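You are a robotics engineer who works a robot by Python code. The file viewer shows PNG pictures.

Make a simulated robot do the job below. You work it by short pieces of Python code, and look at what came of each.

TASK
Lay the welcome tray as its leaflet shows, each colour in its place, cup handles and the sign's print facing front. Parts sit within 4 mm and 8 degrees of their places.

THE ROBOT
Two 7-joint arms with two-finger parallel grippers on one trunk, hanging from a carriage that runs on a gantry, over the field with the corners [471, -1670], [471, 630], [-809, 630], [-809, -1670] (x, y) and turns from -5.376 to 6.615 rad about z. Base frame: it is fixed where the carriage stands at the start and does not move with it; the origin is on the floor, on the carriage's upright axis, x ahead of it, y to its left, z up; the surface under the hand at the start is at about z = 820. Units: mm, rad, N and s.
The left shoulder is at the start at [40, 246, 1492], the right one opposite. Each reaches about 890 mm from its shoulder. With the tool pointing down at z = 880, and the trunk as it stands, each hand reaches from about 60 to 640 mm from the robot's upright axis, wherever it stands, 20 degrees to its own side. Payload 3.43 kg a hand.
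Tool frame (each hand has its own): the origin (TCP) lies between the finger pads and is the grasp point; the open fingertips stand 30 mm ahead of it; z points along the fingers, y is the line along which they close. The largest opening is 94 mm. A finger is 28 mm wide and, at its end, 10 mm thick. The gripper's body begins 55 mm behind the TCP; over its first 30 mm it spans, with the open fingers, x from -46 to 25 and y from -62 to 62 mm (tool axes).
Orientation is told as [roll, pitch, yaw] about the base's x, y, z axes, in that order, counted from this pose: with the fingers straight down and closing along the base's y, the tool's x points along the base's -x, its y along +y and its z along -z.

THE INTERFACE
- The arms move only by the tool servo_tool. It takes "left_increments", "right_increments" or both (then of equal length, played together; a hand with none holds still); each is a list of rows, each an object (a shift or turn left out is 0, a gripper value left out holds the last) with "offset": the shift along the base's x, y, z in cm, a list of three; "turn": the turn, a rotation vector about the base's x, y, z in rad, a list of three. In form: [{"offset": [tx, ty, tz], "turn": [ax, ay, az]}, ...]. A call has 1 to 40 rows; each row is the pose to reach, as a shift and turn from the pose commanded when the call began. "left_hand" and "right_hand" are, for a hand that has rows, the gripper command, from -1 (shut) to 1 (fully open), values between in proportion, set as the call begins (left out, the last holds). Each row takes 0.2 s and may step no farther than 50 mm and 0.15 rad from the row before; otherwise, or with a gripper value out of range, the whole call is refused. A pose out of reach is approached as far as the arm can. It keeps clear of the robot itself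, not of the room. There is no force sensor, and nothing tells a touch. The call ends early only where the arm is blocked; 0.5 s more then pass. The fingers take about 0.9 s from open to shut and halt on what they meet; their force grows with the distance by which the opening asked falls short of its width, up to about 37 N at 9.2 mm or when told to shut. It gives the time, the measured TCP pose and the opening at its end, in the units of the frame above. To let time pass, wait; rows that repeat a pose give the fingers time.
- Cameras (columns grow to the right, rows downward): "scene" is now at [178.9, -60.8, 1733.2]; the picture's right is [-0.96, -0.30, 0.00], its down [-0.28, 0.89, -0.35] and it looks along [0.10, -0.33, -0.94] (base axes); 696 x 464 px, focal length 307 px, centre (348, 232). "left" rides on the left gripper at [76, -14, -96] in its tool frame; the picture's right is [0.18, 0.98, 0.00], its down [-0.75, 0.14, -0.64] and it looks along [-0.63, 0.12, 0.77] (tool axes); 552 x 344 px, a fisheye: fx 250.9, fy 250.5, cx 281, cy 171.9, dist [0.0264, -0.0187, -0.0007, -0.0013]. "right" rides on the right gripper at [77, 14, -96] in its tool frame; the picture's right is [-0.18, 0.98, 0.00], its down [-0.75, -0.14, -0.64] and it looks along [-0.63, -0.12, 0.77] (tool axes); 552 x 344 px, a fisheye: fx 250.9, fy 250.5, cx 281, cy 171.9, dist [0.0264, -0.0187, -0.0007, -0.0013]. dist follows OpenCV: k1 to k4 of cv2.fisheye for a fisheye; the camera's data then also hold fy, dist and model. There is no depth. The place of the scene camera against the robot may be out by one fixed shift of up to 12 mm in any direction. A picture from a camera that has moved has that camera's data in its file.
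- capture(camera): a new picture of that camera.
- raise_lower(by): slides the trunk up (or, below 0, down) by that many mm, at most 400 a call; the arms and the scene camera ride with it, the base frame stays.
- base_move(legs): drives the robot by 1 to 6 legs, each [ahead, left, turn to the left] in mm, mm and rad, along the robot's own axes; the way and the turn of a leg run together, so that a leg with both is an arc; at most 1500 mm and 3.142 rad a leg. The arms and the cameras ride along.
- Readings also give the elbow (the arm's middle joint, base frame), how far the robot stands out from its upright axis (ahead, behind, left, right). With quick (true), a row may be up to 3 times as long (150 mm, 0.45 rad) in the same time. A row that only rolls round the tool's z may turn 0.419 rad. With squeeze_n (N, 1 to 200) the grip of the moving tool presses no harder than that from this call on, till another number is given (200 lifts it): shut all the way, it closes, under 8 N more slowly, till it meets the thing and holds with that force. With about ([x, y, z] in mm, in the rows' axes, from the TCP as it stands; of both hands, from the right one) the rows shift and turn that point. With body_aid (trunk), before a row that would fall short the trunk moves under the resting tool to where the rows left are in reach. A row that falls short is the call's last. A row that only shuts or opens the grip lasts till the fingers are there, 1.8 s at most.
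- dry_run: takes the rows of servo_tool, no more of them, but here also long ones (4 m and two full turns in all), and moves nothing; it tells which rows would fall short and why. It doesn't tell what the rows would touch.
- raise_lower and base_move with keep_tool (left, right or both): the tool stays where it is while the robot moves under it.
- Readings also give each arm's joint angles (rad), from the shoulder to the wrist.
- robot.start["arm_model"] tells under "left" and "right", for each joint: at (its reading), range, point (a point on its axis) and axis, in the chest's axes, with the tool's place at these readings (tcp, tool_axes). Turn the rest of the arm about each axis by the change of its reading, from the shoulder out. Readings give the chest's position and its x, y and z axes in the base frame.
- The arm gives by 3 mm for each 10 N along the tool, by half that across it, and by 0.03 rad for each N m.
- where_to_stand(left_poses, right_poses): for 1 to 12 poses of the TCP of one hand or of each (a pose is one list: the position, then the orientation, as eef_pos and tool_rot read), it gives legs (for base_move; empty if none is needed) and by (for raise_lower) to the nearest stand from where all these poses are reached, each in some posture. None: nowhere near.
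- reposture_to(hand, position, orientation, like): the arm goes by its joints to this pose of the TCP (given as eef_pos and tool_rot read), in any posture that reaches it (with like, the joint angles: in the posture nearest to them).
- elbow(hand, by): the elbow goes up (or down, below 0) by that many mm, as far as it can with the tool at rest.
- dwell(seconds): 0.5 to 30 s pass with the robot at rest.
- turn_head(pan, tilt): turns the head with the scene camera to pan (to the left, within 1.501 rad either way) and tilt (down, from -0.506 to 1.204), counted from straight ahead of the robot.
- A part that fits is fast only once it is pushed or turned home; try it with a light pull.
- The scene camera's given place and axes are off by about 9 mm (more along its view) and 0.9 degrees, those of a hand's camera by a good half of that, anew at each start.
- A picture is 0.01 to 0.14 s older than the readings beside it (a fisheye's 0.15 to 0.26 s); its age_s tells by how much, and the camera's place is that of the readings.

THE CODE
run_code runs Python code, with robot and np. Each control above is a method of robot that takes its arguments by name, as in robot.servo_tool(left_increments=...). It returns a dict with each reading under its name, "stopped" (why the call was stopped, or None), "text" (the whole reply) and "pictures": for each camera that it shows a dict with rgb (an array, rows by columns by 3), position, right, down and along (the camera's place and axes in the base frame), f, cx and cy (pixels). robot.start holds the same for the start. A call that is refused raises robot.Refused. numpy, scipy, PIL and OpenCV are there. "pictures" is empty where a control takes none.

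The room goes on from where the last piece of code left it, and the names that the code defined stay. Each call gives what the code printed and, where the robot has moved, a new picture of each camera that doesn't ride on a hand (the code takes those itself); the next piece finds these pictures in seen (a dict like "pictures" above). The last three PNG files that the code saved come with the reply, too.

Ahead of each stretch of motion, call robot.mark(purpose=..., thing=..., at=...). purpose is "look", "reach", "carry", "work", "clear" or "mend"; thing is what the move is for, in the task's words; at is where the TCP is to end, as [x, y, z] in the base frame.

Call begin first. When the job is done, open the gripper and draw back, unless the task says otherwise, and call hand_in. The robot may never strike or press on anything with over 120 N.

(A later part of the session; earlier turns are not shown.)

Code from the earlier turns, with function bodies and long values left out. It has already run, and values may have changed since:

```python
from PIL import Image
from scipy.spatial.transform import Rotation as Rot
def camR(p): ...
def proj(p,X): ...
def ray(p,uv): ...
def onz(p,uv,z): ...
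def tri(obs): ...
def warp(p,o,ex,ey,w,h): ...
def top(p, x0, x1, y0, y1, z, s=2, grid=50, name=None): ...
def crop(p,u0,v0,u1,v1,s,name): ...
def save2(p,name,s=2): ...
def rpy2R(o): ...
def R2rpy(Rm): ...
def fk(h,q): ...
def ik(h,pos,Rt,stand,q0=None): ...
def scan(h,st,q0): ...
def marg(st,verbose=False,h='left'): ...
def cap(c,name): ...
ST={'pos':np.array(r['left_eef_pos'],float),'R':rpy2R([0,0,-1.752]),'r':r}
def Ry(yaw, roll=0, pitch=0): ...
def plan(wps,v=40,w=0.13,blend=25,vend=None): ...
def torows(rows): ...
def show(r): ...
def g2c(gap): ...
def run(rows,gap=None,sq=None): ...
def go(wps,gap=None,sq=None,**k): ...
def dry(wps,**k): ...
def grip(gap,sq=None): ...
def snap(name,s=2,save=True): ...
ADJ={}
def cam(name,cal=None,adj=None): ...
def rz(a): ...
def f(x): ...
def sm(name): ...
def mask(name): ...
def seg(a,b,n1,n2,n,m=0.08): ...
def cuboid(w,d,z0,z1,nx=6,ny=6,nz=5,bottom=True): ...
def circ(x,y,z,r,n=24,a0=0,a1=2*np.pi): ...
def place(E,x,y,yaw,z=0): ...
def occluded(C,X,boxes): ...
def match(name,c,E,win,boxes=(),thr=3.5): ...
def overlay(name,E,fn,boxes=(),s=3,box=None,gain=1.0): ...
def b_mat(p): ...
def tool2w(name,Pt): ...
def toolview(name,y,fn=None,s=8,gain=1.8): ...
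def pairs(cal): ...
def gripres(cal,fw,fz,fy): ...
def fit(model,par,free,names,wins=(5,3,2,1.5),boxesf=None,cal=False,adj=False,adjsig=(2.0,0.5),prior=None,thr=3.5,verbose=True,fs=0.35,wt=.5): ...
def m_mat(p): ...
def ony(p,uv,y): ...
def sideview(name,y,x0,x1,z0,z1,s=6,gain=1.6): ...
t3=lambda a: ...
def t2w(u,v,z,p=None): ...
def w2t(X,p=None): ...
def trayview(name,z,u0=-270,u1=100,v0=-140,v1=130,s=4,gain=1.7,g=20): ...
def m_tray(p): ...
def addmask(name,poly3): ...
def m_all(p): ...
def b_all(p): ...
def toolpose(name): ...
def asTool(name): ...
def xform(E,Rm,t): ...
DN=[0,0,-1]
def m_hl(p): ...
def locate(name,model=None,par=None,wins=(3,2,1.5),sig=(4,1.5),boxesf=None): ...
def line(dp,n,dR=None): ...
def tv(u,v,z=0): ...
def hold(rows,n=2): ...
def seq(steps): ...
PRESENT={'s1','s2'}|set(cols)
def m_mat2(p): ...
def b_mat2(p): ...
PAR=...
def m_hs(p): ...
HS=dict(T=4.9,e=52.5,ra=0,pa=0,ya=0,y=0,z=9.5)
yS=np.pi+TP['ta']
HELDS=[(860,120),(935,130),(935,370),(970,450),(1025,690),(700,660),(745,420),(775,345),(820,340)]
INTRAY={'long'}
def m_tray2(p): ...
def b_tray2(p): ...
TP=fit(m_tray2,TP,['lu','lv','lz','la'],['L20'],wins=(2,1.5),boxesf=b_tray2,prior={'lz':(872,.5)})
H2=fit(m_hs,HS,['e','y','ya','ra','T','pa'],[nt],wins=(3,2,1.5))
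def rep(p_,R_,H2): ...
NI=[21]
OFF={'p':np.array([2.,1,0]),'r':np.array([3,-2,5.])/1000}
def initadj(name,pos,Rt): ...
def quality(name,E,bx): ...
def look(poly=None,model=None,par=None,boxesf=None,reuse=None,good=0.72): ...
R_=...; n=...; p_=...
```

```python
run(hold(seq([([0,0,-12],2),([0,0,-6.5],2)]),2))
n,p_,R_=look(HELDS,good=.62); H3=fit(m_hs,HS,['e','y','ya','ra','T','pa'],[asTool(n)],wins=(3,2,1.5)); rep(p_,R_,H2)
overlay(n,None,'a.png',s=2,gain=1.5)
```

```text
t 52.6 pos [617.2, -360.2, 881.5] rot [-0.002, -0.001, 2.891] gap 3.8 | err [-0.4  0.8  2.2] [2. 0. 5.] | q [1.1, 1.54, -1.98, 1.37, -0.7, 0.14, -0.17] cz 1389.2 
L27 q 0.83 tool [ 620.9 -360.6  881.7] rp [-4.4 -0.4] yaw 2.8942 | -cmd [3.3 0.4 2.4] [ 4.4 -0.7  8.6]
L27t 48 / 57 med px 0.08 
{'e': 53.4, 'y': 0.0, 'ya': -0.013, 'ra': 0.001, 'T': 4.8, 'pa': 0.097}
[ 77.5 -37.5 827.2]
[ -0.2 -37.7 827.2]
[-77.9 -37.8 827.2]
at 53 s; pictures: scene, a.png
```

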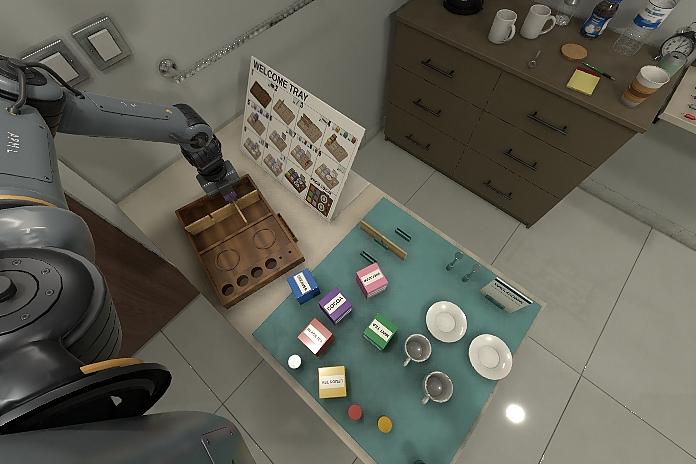

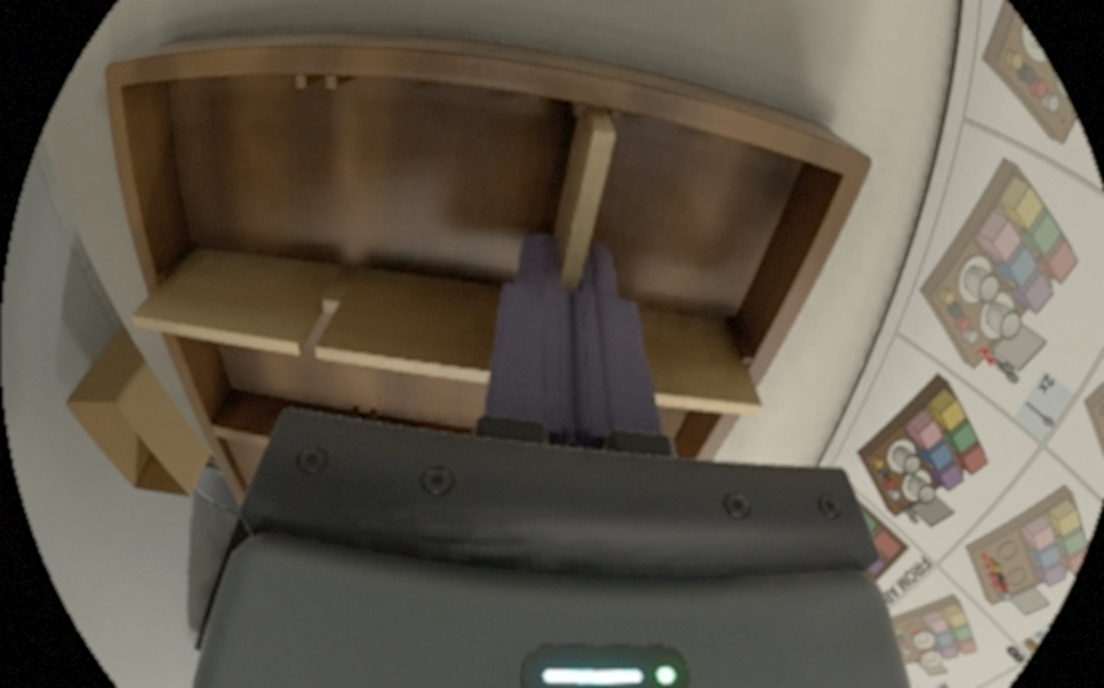

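```python
robot.mark(purpose="clear",thing="short divider",at=(ST['pos']+[0,0,50]).round().tolist())
run([(ST['pos']+[0,0,1.5],ST['R'])],gap=30); 
if ST['r']['left_finger_gap']<25: grip(30)
INTRAY.add('sb'); PRESENT.discard('s2')
robot.mark(purpose="reach",thing="short divider",at=[221,-550,880])
p0=ST['pos'].copy()
wp=[(p0+[0,0,50],None,25),([520,-385,960],Ry(2.95)),([280,-500,955],Ry(np.pi)),([221.5,-550,938],Ry(np.pi)),([221.5,-550,916],None,20)]
run(hold(plan(wp),1)); OFF['p']=np.array([0,0,0.]); OFF['r']=np.zeros(3)
n,p_,R_=look(None,m_mat2,PAR,b_mat2,good=.55)
overlay(n,m_mat2(PAR),'a.png',b_mat2(PAR),s=2,gain=1.3)
```

```text
t 53.4 pos [616.8, -361.2, 880.5] rot [-0.002, -0.003, 2.892] gap 29.7 | err [-0.8 -0.2 -0.3] [3. 2. 6.] | q [1.1, 1.53, -1.98, 1.37, -0.7, 0.14, -0.17] cz 1389.0 
t 57.3 pos [220.9, -549.9, 914.2] rot [-0.003, 0.002, 3.137] gap 29.7 | err [-0.6  0.1 -1.8] [ 3. -2. -5.] | q [1.26, 0.78, -1.74, 1.4, -1.15, -0.15, 0.78] cz 1387.9 
L28 q 0.56 tool [ 221.6 -550.8  917.2] rp [-2.2  5.5] yaw 3.1368 | -cmd [ 0.1 -0.8  1.2] [ 2.2 -5.5 -4.8]
at 57 s; pictures: scene, a.png
```

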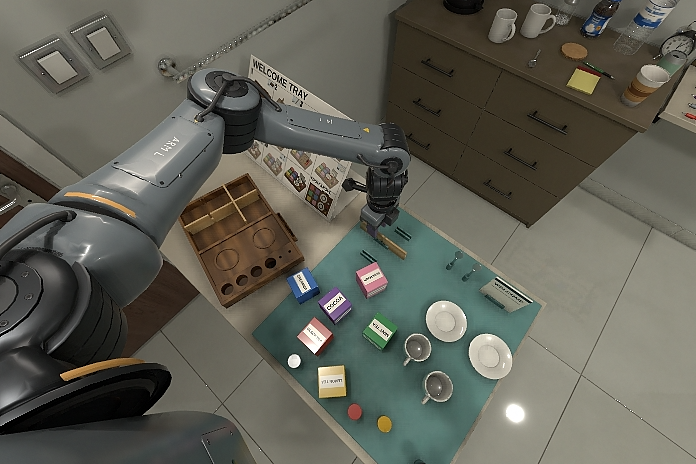

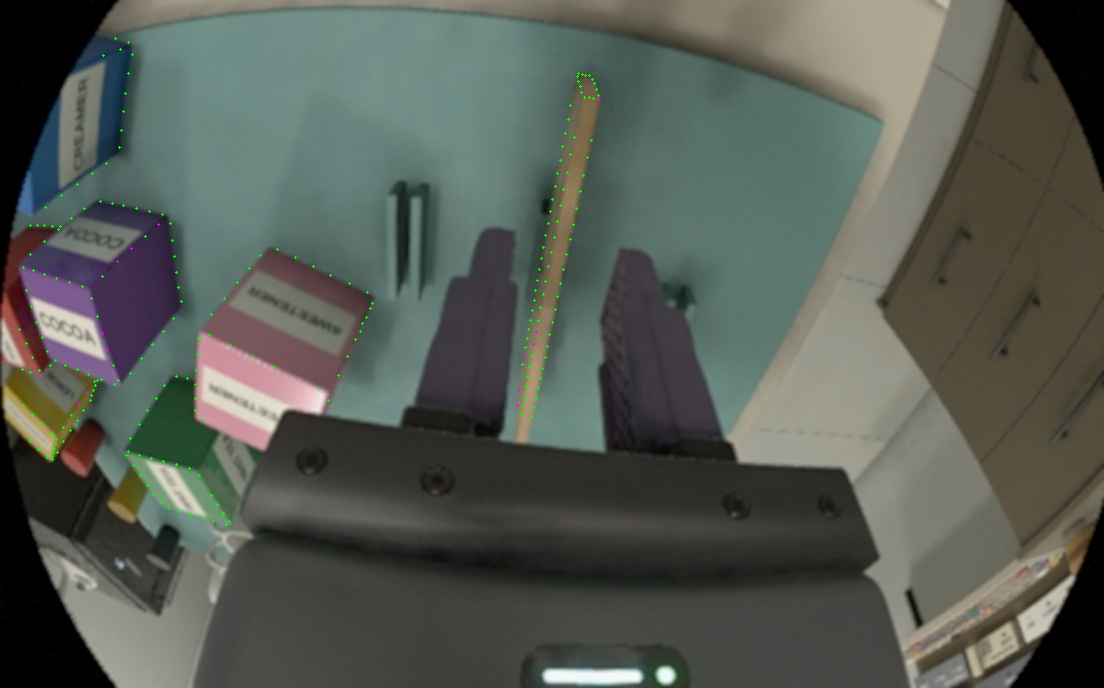

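```python
go([([221.5,-549.8,880],Ry(np.pi+.002))],v=20)
grip(0); n='L%d'%NI[0]; NI[0]+=1; snap(n,save=False)
H2=fit(m_hs,HS,['e','y','ya','ra','T','pa'],[asTool(n)],wins=(4,2,1.5))
assert 2.5<ST['r']['left_finger_gap']<5.5
robot.mark(purpose="carry",thing="short divider",at=t2w(25.8,37.7,882).round().tolist())
p0=ST['pos'].copy(); uo=77.7-H2['e']-0.3; o=np.array([2.0,0.7,0]); Rs=Ry(yS-.004)
wp=[(p0+[0,0,30],None,15),(p0+[12,12,85],None,35),([420,-400,968],Ry(3.0)),(t2w(uo-5,35,962)-o,Rs),(t2w(uo,37.7,930)-o,None,18)]
run(hold(plan(wp),1)); OFF['p']=o; OFF['r']=np.array([3,-2,4.])/1000
n,p_,R_=look(HELDS); H3=fit(m_hs,HS,['e','y','ya','ra','T','pa'],[asTool(n)],wins=(3,2,1.5)); rep(p_,R_,H2)
TP2=fit(m_tray2,TP,['lu','lv','lz','la'],[n],wins=(2,1.5),boxesf=b_tray2,prior={'lz':(872,.2)})
overlay(n,m_tray2(TP),'a.png',b_tray2(TP),s=3,gain=1.5)
```

```text
t 58.4 pos [221.2, -550.3, 879.6] rot [-0.001, 0.001, -3.138] gap 29.7 | err [-0.3 -0.5 -0.4] [ 1. -1.  2.] | q [1.2, 0.74, -1.76, 1.31, -1.08, -0.16, 0.75] cz 1387.9 
t 59.4 pos [221.1, -550.1, 879.6] rot [-0.001, 0.001, -3.138] gap 3.8 | err [-0.4 -0.3 -0.4] [ 1. -1.  2.] | q [1.2, 0.74, -1.76, 1.31, -1.08, -0.16, 0.75] cz 1387.9 
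L29t 44 / 57 med px 0.10 
{'e': 52.6, 'y': 0.1, 'ya': -0.002, 'ra': 0.007, 'T': 4.8, 'pa': -0.003}
t 64.0 pos [634.7, -288.4, 930.0] rot [0.005, 0.001, 2.891] gap 3.8 | err [-1.9 -0.5  0. ] [-5.  0.  2.] | q [1.18, 1.81, -1.99, 1.59, -0.76, 0.08, -0.28] cz 1391.2 
L30 q 0.78 tool [ 638.7 -286.4  930.3] rp [3.5 1.5] yaw 2.8980 | -cmd [2.1 1.5 0.3] [-3.7 -0.6  9.4]
L30t 57 / 57 med px 0.13 
{'e': 52.0, 'y': 0.1, 'ya': -0.0, 'ra': 0.004, 'T': 4.7, 'pa': 0.008}
[ 77.4  38.6 875.9]
[ -0.3  38.2 875.7]
[-78.   37.7 875.6]
L30 165 / 168 med px 0.13 [ 2.5 -0.1  9.5  3.3  2.2  0.3]
{'lu': 0.1, 'lv': 0.7, 'lz': 872.0, 'la': -0.0}
at 64 s; pictures: scene, a.png
```

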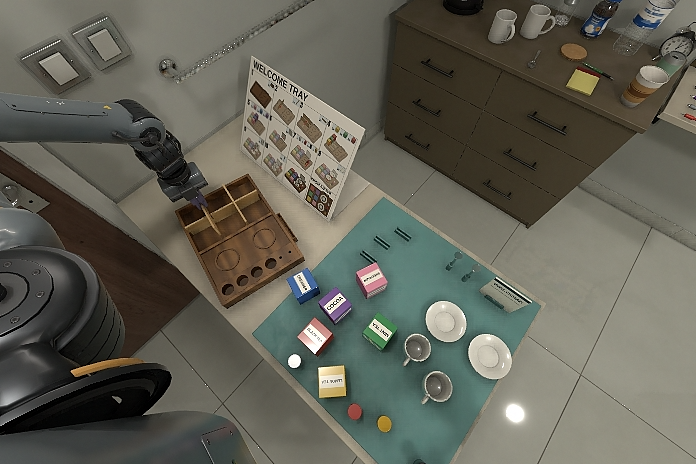

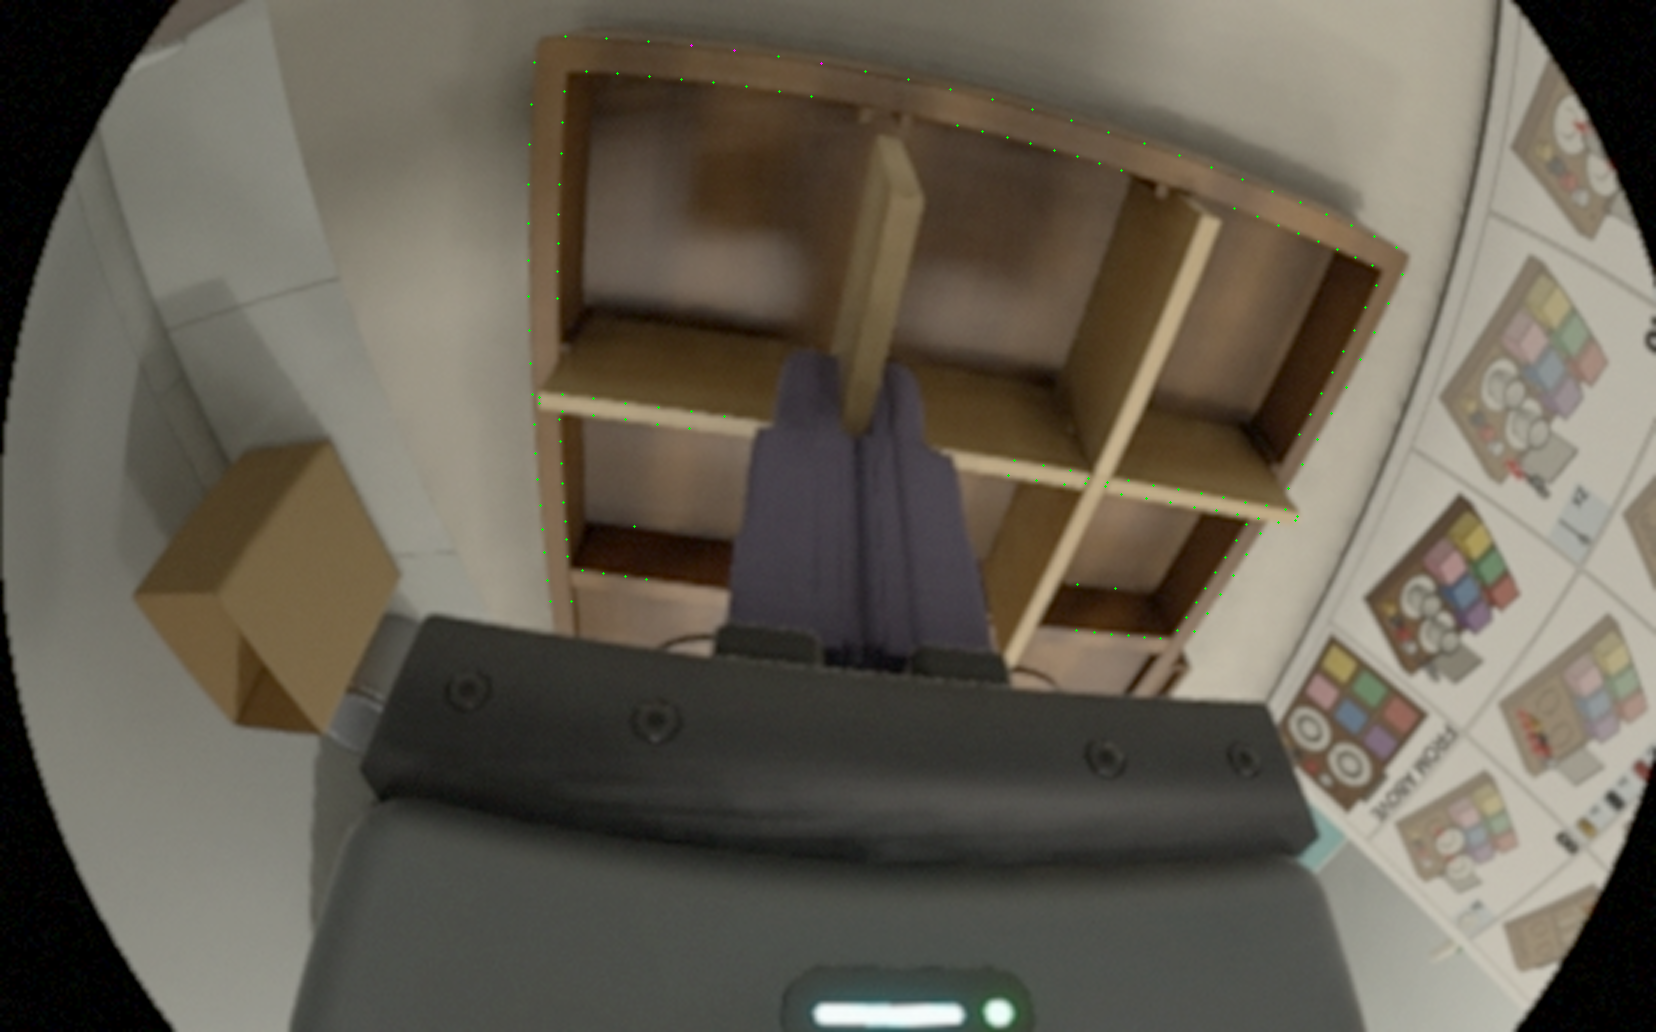

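```python
H2=H3
run(hold(seq([(tv(0.4,-0.3,-2.5),1,[0,0,-.006]),([0,0,-5],2)]),2))
n,p_,R_=look(HELDS); rep(p_,R_,H2)
c=w2t(p_+R_@[H2['e']-77.7,0,54.5]); dy=yS-R2rpy(R_)[2]
if OFF['p'][2]<1.3:
    run(hold(seq([(tv(-0.3-c[0],37.8-c[1],853.5-c[2]),3,[0,0,dy])])))
    n,p_,R_=look(HELDS); rep(p_,R_,H2)
```

```text
t 65.1 pos [636.7, -288.4, 922.4] rot [0.006, 0.001, 2.882] gap 3.8 | err [-0.2 -0.1 -0.1] [-6.  1. -1.] | q [1.17, 1.79, -2.01, 1.57, -0.73, 0.09, -0.28] cz 1391.2 
L31 q 0.78 tool [ 638.9 -287.1  922.4] rp [4.1 1.4] yaw 2.8895 | -cmd [ 2.   1.2 -0.1] [-4.3 -0.3  6.9]
[ 77.2  37.5 868. ]
[ -0.5  37.7 867.9]
[-78.2  38.  867.8]
t 66.2 pos [635.9, -287.5, 908.9] rot [0.006, 0.001, 2.882] gap 3.8 | err [-1.2  0.8  0.8] [-6.  1. -4.] | q [1.15, 1.76, -2.05, 1.54, -0.68, 0.1, -0.26] cz 1391.2 
L32 q 0.75 tool [ 638.9 -286.6  907.8] rp [3.8 1. ] yaw 2.8891 | -cmd [ 1.8  1.6 -0.3] [-3.9 -0.   3.3]
[ 77.1  37.9 853.4]
[ -0.6  38.2 853.3]
[-78.3  38.5 853.2]
at 66 s; pictures: scene
```

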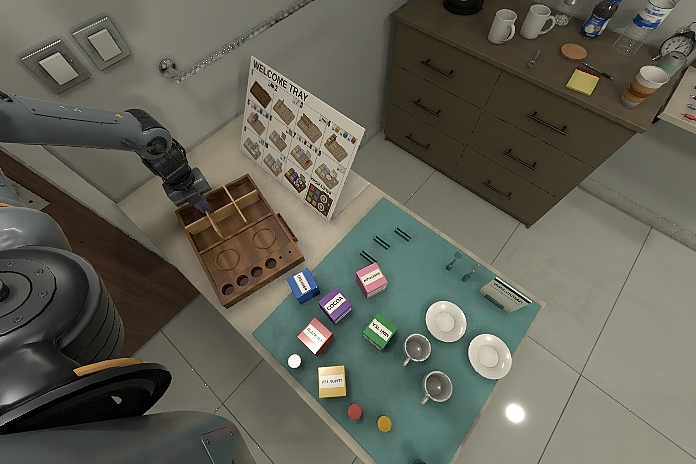

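```python
robot.mark(purpose="work",thing="short divider",at=t2w(25.4,37.7,881).round().tolist())
run(hold(seq([(tv(0.2,-0.5,-0.5),1,[0,0,.002]),([0,0,-6],3)]),2))
n,p_,R_=look(HELDS); H3=fit(m_hs,HS,['e','y','ya','ra','T','pa'],[asTool(n)],wins=(3,2,1.5)); rep(p_,R_,H2)
if OFF['p'][2]<1.2 and abs(H3['e']-H2['e'])<.6:
    run(hold(seq([([0,0,-15],3),([0,0,-7],2)]),2))
    n,p_,R_=look(HELDS); rep(p_,R_,H2)
overlay(n,None,'a.png',s=2,gain=1.5)
```

```text
t 67.5 pos [637.6, -289.0, 903.8] rot [-0.005, -0.011, 2.891] gap 3.8 | err [ 0.4 -0.2  2.2] [8. 9. 3.] | q [1.15, 1.73, -2.06, 1.51, -0.68, 0.12, -0.26] cz 1391.2 
L33 q 0.75 tool [ 640.2 -287.8  903.5] rp [ -5.2 -10.9] yaw 2.8965 | -cmd [3.1 1.  1.9] [7.8 9.3 8.8]
L33t 55 / 57 med px 0.12 
{'e': 52.7, 'y': 0.2, 'ya': -0.006, 'ra': 0.003, 'T': 4.7, 'pa': 0.008}
[ 78.   38.  848.5]
[  0.3  37.7 849.3]
[-77.4  37.4 850.2]
at 68 s; pictures: scene, a.png
```

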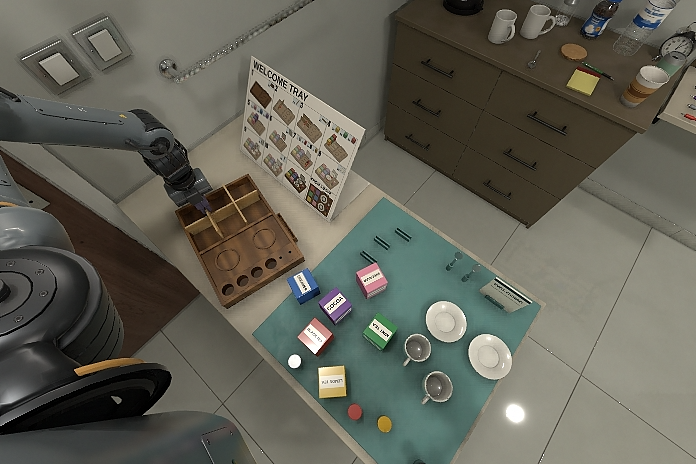

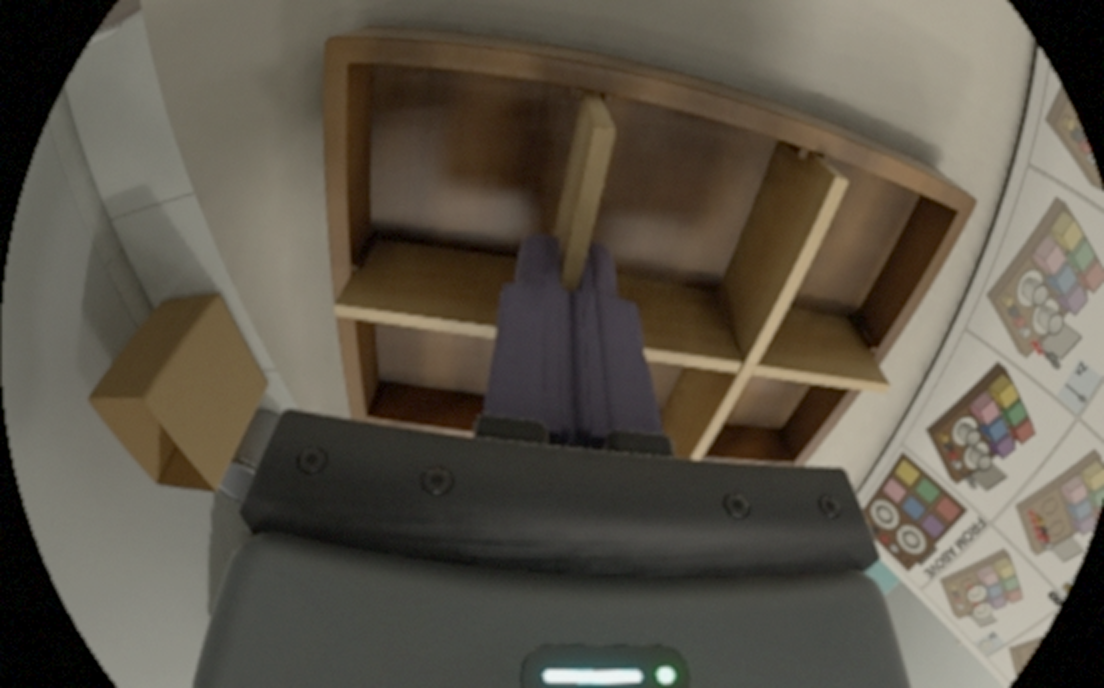

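```python
robot.mark(purpose="mend",thing="short divider",at=t2w(25.4,37.7,907).round().tolist())
run(hold(seq([([0,0,5.5],2)]),2))
n,p_,R_=look(HELDS); H3=fit(m_hs,HS,['e','y','ya','ra','T','pa'],[asTool(n)],wins=(3,2,1.5)); rep(p_,R_,H3)
TP2=fit(m_tray2,TP,['lu','lv','lz','la'],[n],wins=(2,1.5),boxesf=b_tray2,prior={'lz':(872,.2)})
a=[trayview(k,TP['zt'],-95,-65,20,55,s=12,g=5) for k in ['L10','L15','L20','L23']]
b=[trayview(k,TP['zt'],65,95,20,55,s=12,g=5) for k in ['L10','L20','L23',n]]
Image.fromarray(np.vstack([np.hstack(a),np.hstack(b)])).save('a.png')
```

```text
t 68.4 pos [636.4, -290.1, 907.0] rot [0.0, -0.001, 2.887] gap 3.8 | err [-0.8 -1.3 -0.1] [ 0.  1. -1.] | q [1.15, 1.75, -2.04, 1.53, -0.68, 0.1, -0.26] cz 1391.2 
L34 q 0.78 tool [ 638.9 -287.9  906.3] rp [-0.5  1.5] yaw 2.8955 | -cmd [ 1.7  0.9 -0.9] [ 0.1 -1.5  7.8]
L34t 56 / 57 med px 0.18 
{'e': 52.3, 'y': 0.0, 'ya': 0.004, 'ra': 0.0, 'T': 4.9, 'pa': -0.024}
[ 77.6  37.2 851.8]
[ -0.1  37.  851.7]
[-77.8  36.8 851.6]
L34 145 / 148 med px 0.13 [ 1.3 -1.   7.1  3.5  1.2 -0.5]
{'lu': 0.0, 'lv': 0.8, 'lz': 872.0, 'la': -0.0}
at 68 s; pictures: scene, a.png
```

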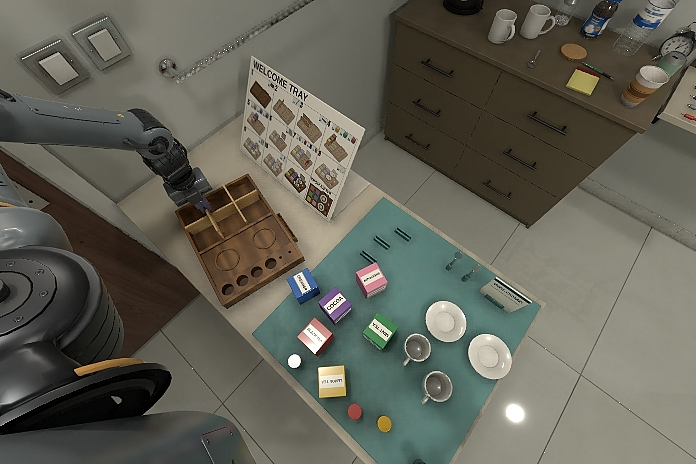

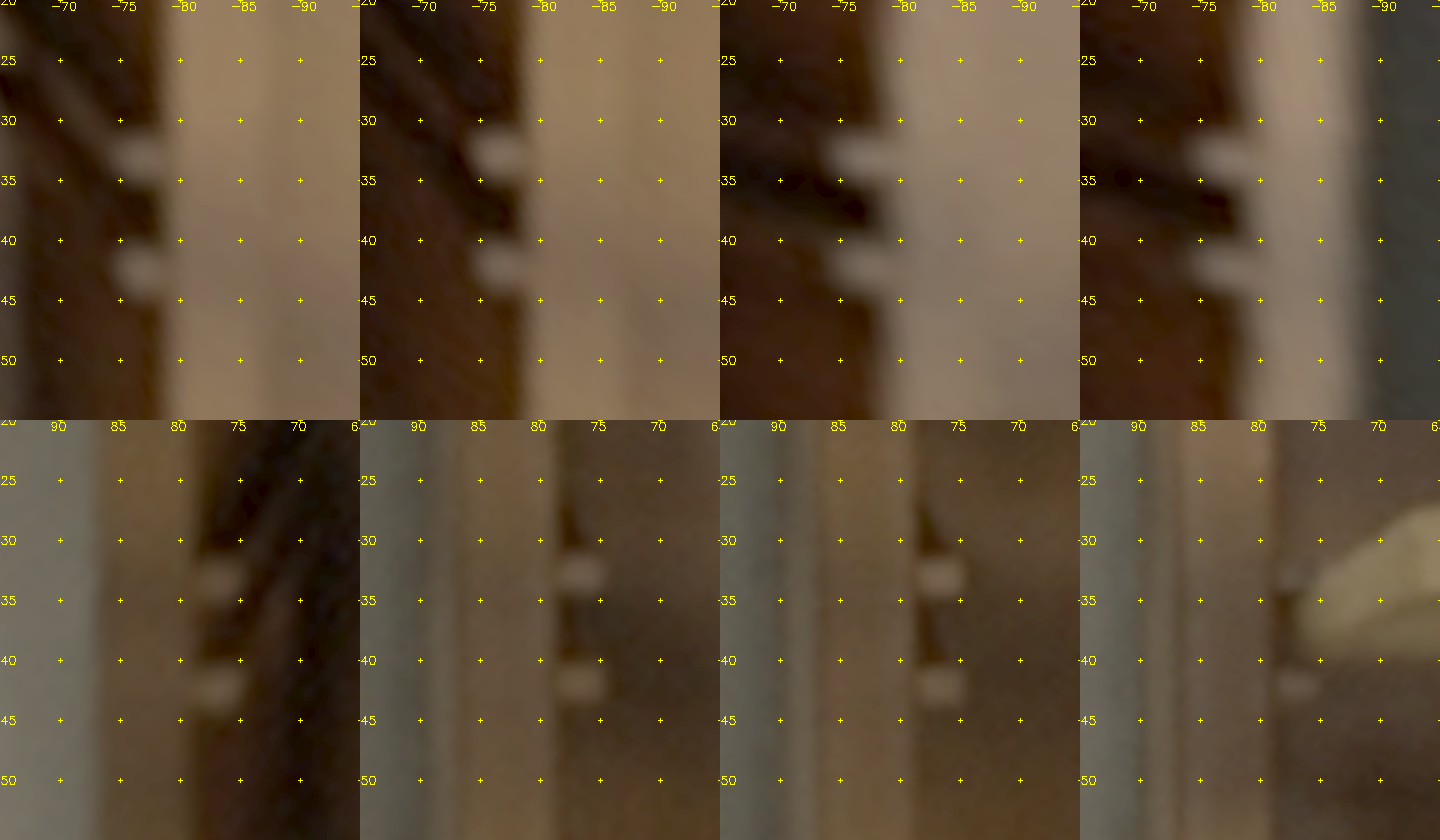

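```python
ims=[]
for k in ['L32','L33','L34']:
    Hk=fit(m_hs,HS,['e','y','ra','pa'],[asTool(k)],wins=(3,2,1.5))
    overlay(k+'t',m_hs(Hk),'t.png',s=10,box=(270,30,320,130),gain=1.7); ims.append(np.array(Image.open('t.png')))
Image.fromarray(np.hstack(ims)).save('a.png')
import os; os.remove('t.png')
```

```text
L32t 57 / 57 med px 0.18 
{'e': 52.0, 'y': 0.1, 'ra': 0.001, 'pa': 0.004}
L33t 56 / 57 med px 0.18 
{'e': 52.6, 'y': 0.0, 'ra': 0.0, 'pa': 0.007}
L34t 56 / 57 med px 0.18 
{'e': 52.3, 'y': 0.2, 'ra': -0.0, 'pa': -0.024}
at 68 s; pictures: a.png
```

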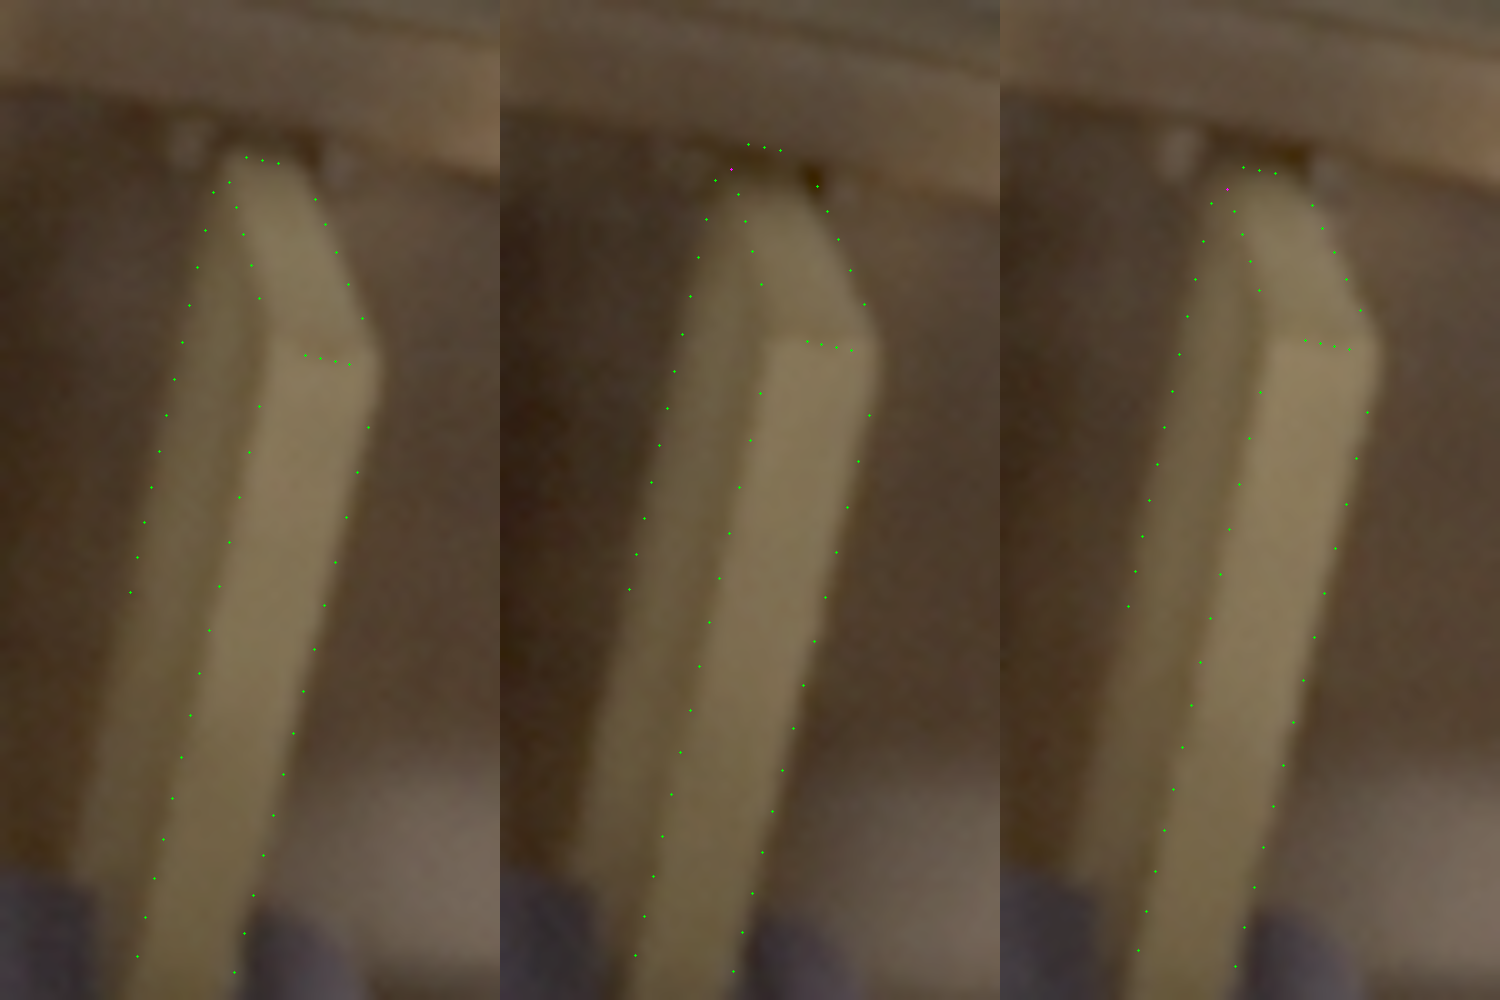

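```python
Rin=Rot.from_euler('y',-0.028).as_matrix(); oin=np.array([0,0.1,9.5]); eC=52.3-77.7
def rep2(p_,R_):
    for e in(77.7,0,-77.7): print(w2t(p_+R_@(oin+Rin@[eC+e,0,45])))
rep2(p_,R_)
def aim(p_,R_,u,v,z):
    Rt=Ry(yS)@Rin.T; pt=t2w(u,v,z)-Rt@(oin+Rin@[eC,0,45])
    return pt-p_,Rot.from_matrix(Rt@R_.T).as_rotvec()
dp,dr=aim(p_,R_,-0.2,37.8,853.2); print(dp,dr*1000)
run(hold(seq([(dp,2,dr)]),2))
n,p_,R_=look(HELDS); H3=fit(m_hs,HS,['e','y','ra','pa'],[asTool(n)],wins=(3,2,1.5)); rep2(p_,R_)
```

```text
[ 76.4  37.1 850.4]
[ -1.3  36.9 852.4]
[-78.9  36.7 854.5]
[-0.1  0.9  1.4] [ -7.  -25.6  -2.9]
t 69.3 pos [636.0, -288.6, 908.0] rot [0.003, 0.018, 2.888] gap 3.8 | err [-1.  -0.7 -0.6] [-0.  9.  3.] | q [1.15, 1.76, -2.04, 1.55, -0.68, 0.07, -0.25] cz 1391.2 
L35 q 0.75 tool [ 639.3 -287.   908.1] rp [ 2.6 21.1] yaw 2.8971 | -cmd [ 2.3  0.9 -0.4] [-0.9  5.8 12.2]
L35t 57 / 57 med px 0.12 
{'e': 52.3, 'y': 0.1, 'ra': 0.001, 'pa': -0.021}
[ 77.7  38.1 853.3]
[ -0.   37.7 853.8]
[-77.7  37.4 854.3]
at 69 s; pictures: scene
```

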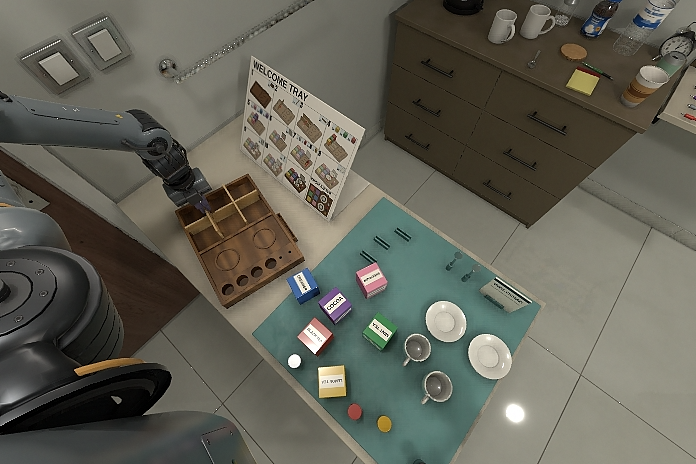

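```python
robot.mark(purpose="work",thing="short divider",at=t2w(25.4,37.7,881).round().tolist())
run(hold(seq([(tv(-0.2,-0.1,-1),1,[0,0,-.002]),([0,0,-5],3)]),2))
n,p_,R_=look(HELDS); H3=fit(m_hs,HS,['e','y','ra','pa'],[asTool(n)],wins=(3,2,1.5)); rep2(p_,R_)
overlay(n,None,'a.png',s=8,box=(250,20,350,130),gain=1.7)
```

```text
t 70.6 pos [635.8, -288.5, 904.5] rot [0.003, 0.016, 2.879] gap 3.8 | err [-1.  -0.6  1.9] [ 0. 11. -4.] | q [1.14, 1.74, -2.05, 1.54, -0.66, 0.08, -0.26] cz 1391.2 
L36 q 0.75 tool [ 639.7 -287.2  904.8] rp [-0.  16.7] yaw 2.8862 | -cmd [2.9 0.8 2.3] [2.8 9.4 3.4]
L36t 56 / 57 med px 0.17 
{'e': 52.4, 'y': 0.2, 'ra': -0.002, 'pa': -0.041}
[ 77.9  37.6 849.7]
[  0.2  38.  850.6]
[-77.5  38.5 851.5]
at 71 s; pictures: scene, a.png
```

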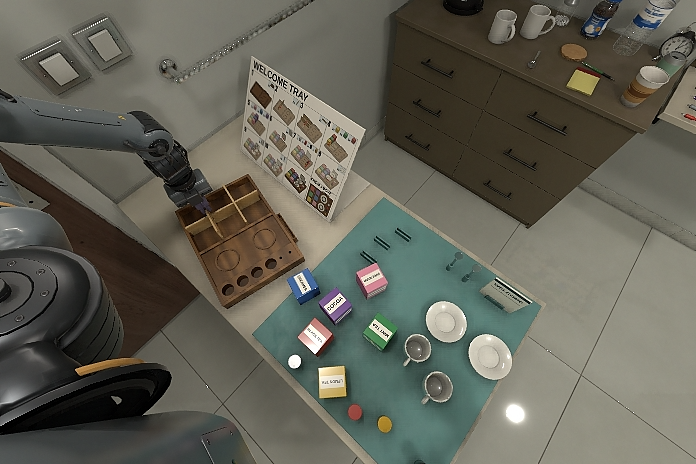

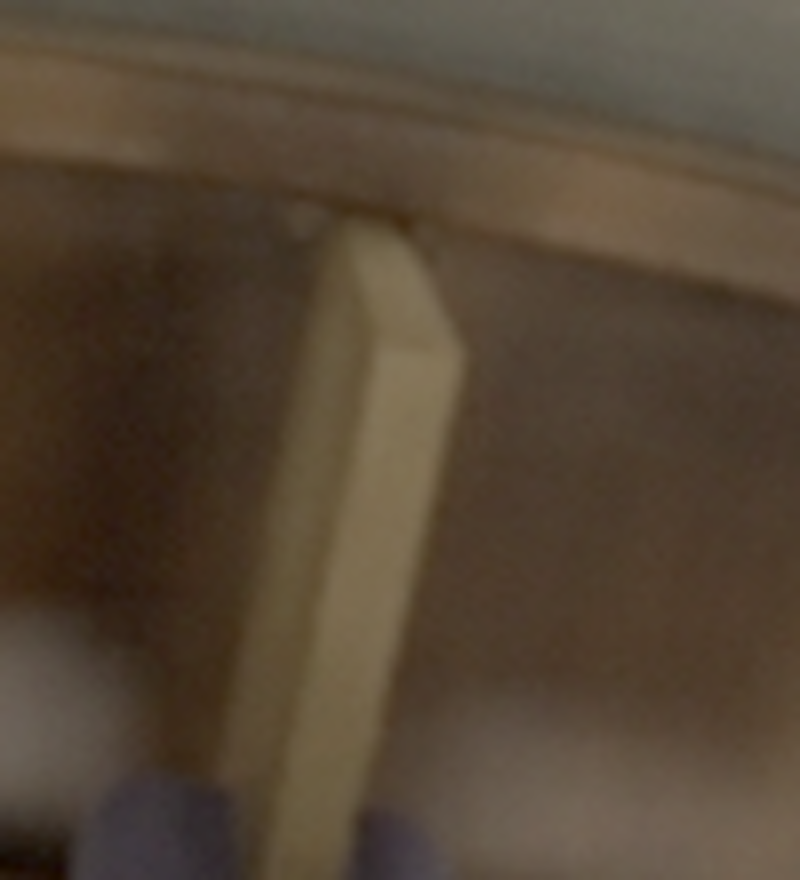

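```python
run(hold(seq([(tv(0,-0.2,0.5),1),(tv(0,0.2,0),2,[0,0,.009])]),2))
n,p_,R_=look(HELDS); H3=fit(m_hs,HS,['e','y','ra','pa'],[asTool(n)],wins=(3,2,1.5)); rep2(p_,R_)
overlay(n,None,'a.png',s=8,box=(250,20,350,130),gain=1.7)
```

```text
t 71.7 pos [635.8, -288.5, 904.2] rot [-0.002, 0.013, 2.885] gap 3.8 | err [-1.  -0.6  1.1] [ 6. 13. -7.] | q [1.14, 1.74, -2.05, 1.54, -0.67, 0.08, -0.25] cz 1391.2 
L37 q 0.66 tool [ 640.  -286.9  904.1] rp [-1.7 15.2] yaw 2.8916 | -cmd [3.2 1.  1.1] [ 4.7 10.5 -0.2]
L37t 56 / 57 med px 0.17 
{'e': 52.7, 'y': 0.0, 'ra': 0.001, 'pa': -0.003}
[ 78.   38.2 849. ]
[  0.4  38.3 850. ]
[-77.3  38.4 851. ]
at 72 s; pictures: scene, a.png
```

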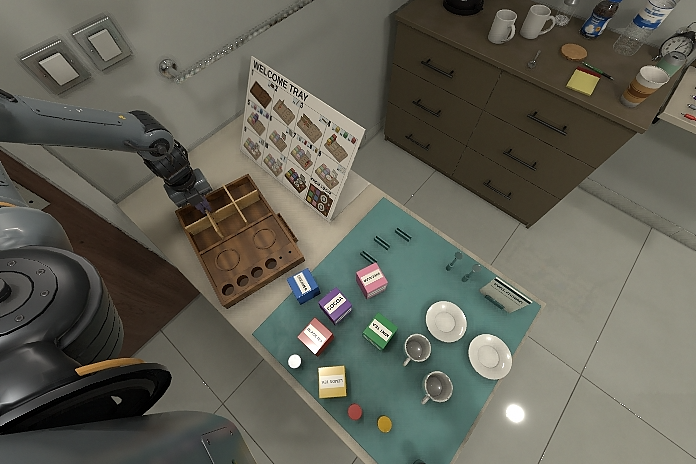

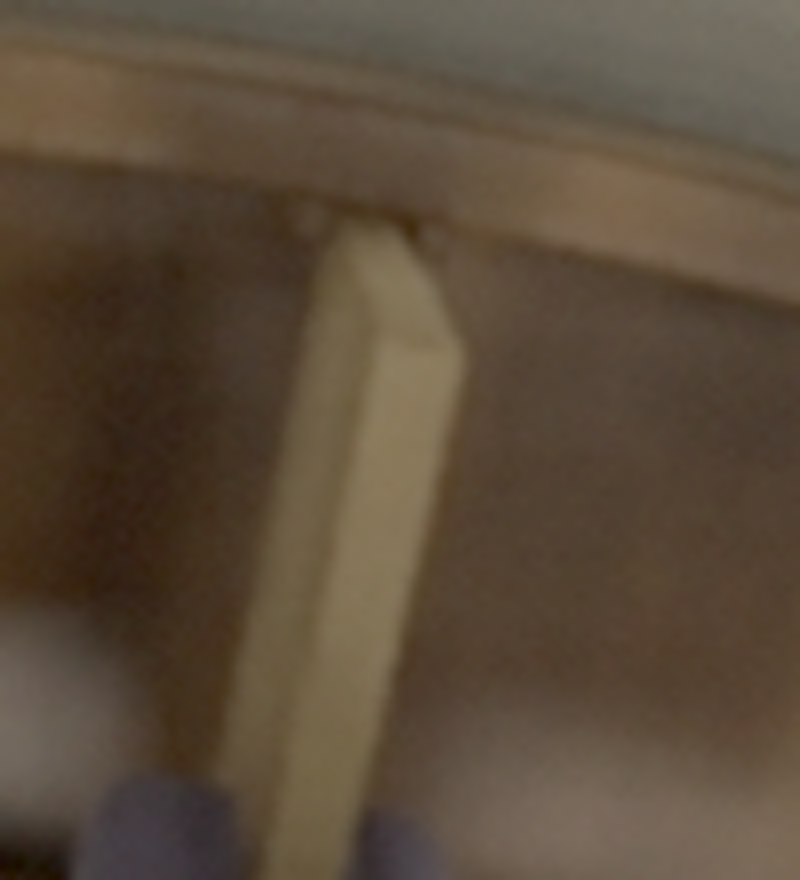

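```python
run(hold(seq([(tv(0,-1.4,0),2)]),2))
n,p_,R_=look(HELDS); H3=fit(m_hs,HS,['e','y','ra','pa'],[asTool(n)],wins=(3,2,1.5)); rep2(p_,R_)
overlay(n,None,'a.png',s=8,box=(250,20,350,130),gain=1.7)
```

```text
t 72.6 pos [636.4, -288.4, 903.9] rot [0.001, 0.013, 2.889] gap 3.8 | err [-0.1  0.9  0.8] [ 3. 13. -3.] | q [1.14, 1.74, -2.05, 1.54, -0.67, 0.08, -0.25] cz 1391.2 
L38 q 0.67 tool [ 640.2 -287.4  904.5] rp [-3.3 15.4] yaw 2.8938 | -cmd [3.8 1.9 1.4] [ 6.2 10.   2.1]
L38t 55 / 57 med px 0.22 
{'e': 52.8, 'y': 0.0, 'ra': 0.001, 'pa': 0.0}
[ 78.3  38.  849.3]
[  0.6  37.9 850.3]
[-77.   37.8 851.3]
at 73 s; pictures: scene, a.png
```

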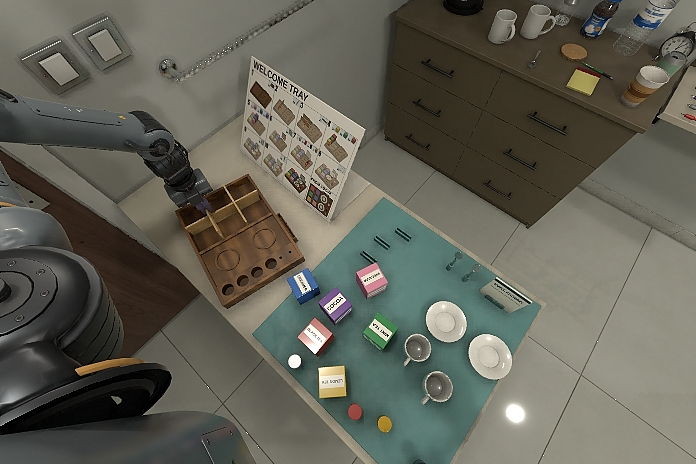

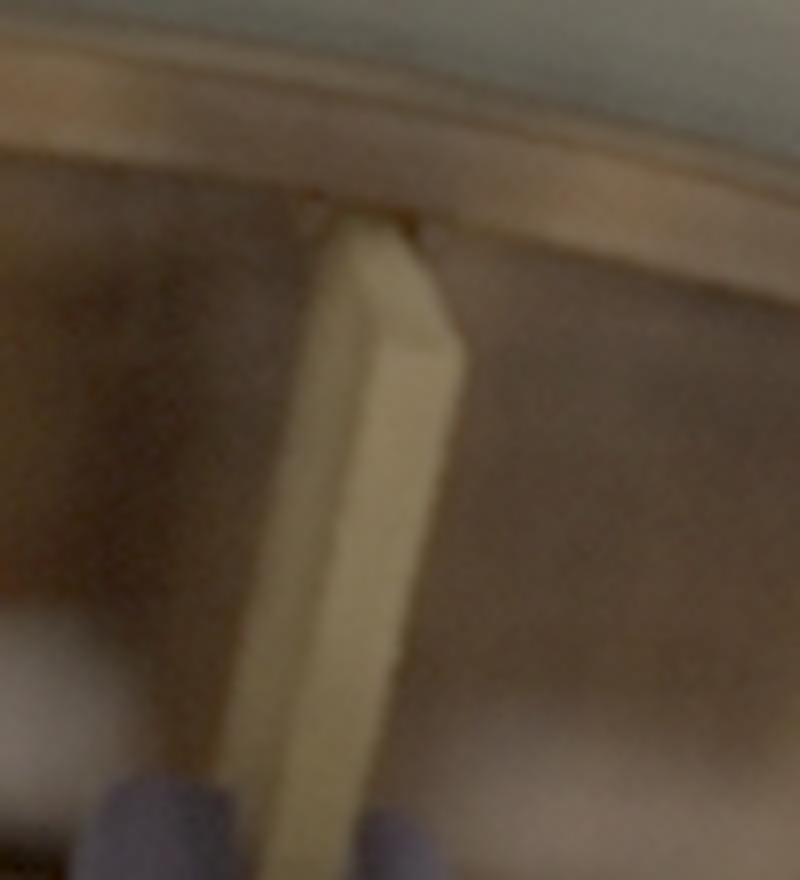

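```python
run(hold(seq([(tv(-0.6,-0.4,0),3,[0,0,.010])]),2))
n,p_,R_=look(HELDS); H3=fit(m_hs,HS,['e','y','ra','ya','pa'],[asTool(n)],wins=(3,2,1.5)); rep2(p_,R_)
overlay(n,None,'a.png',s=8,box=(250,20,350,130),gain=1.7)
```

```text
t 73.7 pos [635.9, -288.4, 904.2] rot [0.0, 0.016, 2.895] gap 3.8 | err [0.1 1.1 1.1] [ 3. 10. -7.] | q [1.14, 1.74, -2.05, 1.54, -0.67, 0.08, -0.24] cz 1391.2 
L39 q 0.76 tool [ 638.6 -287.1  904.2] rp [-1.9 18.5] yaw 2.9028 | -cmd [2.9 2.4 1.1] [4.  7.3 1.1]
L39t 56 / 57 med px 0.17 
{'e': 52.4, 'y': 0.1, 'ra': 0.003, 'ya': 0.006, 'pa': -0.041}
[ 76.9  38.4 849.2]
[ -0.8  37.6 849.9]
[-78.5  36.8 850.7]
at 74 s; pictures: scene, a.png
```

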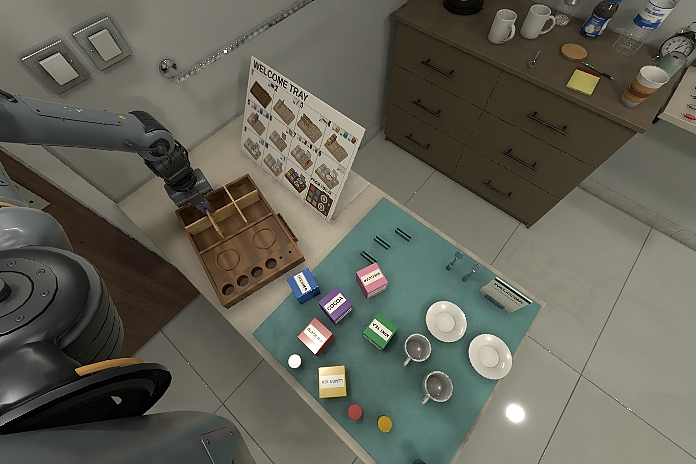

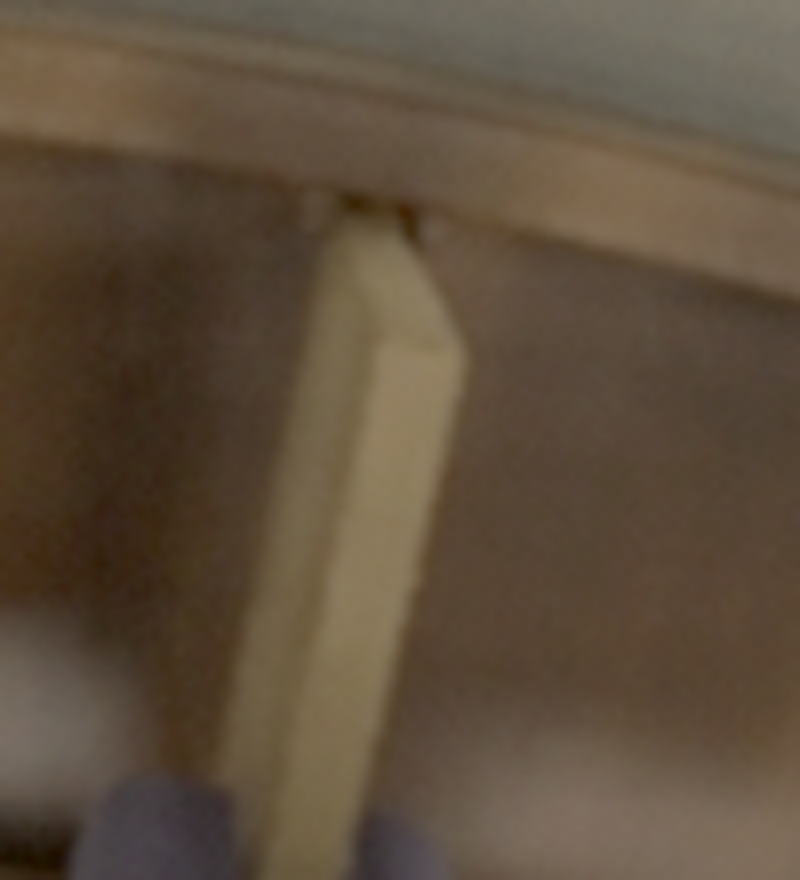

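```python
def m_hs_top(p):
    T=2.45; e=p['e']; E=[]
    for sg in(-1,1): E.append(seg([18,sg*T,0],[e,sg*T,0],DN,DN,20))
    E.append(seg([e,-T,0],[e,T,0],DN,DN,8,.25))
    return xform(np.vstack(E),Rot.from_euler('z',p['ya']).as_matrix(),[0,p['y'],9.5])
for k in ['L20','L23','L24','L25','L26','L27']+['L%d'%i for i in range(30,40)]:
    Hk=fit(m_hs_top,dict(e=52.2,y=0,ya=0),['e','y','ya'],[asTool(k)],wins=(2,1.5),verbose=False,thr=2)
    T2=fit(m_tray2,TP,['lu','lv','la'],[k],wins=(2,1.5),boxesf=b_tray2,verbose=False)
    p2,R2=toolpose(k); e_=w2t(p2+R2@[Hk['e'],Hk['y'],9.5])
    print(k,'e %.2f y %.2f ya %.1f'%(Hk['e'],Hk['y'],Hk['ya']*1e3),'long u %.2f v %.2f'%(T2['lu'],T2['lv']),'top end u %.2f v %.2f z %.1f'%tuple(e_),'pitch %.1f'%(R2rpy(R2)[1]*1e3))
```

```text
L20 e 51.50 y -0.08 ya 3.6 long u 0.31 v 0.26 top end u 78.73 v -35.92 z 922.3 pitch 1.4
L23 e 51.57 y -0.01 ya 1.6 long u 0.38 v 0.07 top end u 77.65 v -37.21 z 898.8 pitch 0.3
L24 e 51.75 y 0.01 ya 1.0 long u 0.48 v 0.04 top end u 78.20 v -37.37 z 895.0 pitch -4.6
L25 e 51.68 y 0.01 ya 1.3 long u -0.66 v 0.15 top end u 77.09 v -37.15 z 894.1 pitch 5.8
L26 e 51.76 y 0.03 ya 0.7 long u -0.80 v 0.14 top end u 77.48 v -37.28 z 890.9 pitch 1.7
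L27 e 51.86 y 0.00 ya 1.2 long u 0.17 v -0.13 top end u 77.61 v -37.74 z 872.2 pitch -0.4
L30 e 51.83 y 0.19 ya -1.8 long u 0.16 v 0.78 top end u 76.57 v 38.55 z 920.9 pitch 1.5
L31 e 51.76 y 0.08 ya 0.9 long u 0.16 v 0.73 top end u 76.88 v 37.60 z 913.0 pitch 1.4
L32 e 51.82 y 0.10 ya 0.3 long u 0.15 v 1.01 top end u 76.84 v 37.98 z 898.4 pitch 1.0
L33 e 52.55 y 0.17 ya -3.2 long u 0.17 v 0.85 top end u 79.02 v 37.62 z 893.4 pitch -10.9
L34 e 52.47 y 0.13 ya -3.3 long u 0.14 v 0.86 top end u 77.79 v 37.08 z 896.8 pitch 1.5
L35 e 52.49 y 0.17 ya -4.2 long u 0.16 v 0.89 top end u 78.15 v 38.12 z 899.7 pitch 21.1
L36 e 52.70 y 0.19 ya -5.5 long u 0.15 v 0.99 top end u 78.77 v 37.45 z 896.2 pitch 16.7
L37 e 52.80 y 0.21 ya -5.3 long u 0.10 v 1.07 top end u 79.11 v 38.03 z 895.5 pitch 15.2
L38 e 52.76 y 0.17 ya -3.9 long u 0.22 v 0.77 top end u 79.36 v 37.79 z 895.8 pitch 15.4
L39 e 52.81 y 0.20 ya -3.5 long u 0.14 v 0.17 top end u 77.83 v 38.17 z 895.7 pitch 18.5
at 74 s; pictures: none, as the robot has not moved
```

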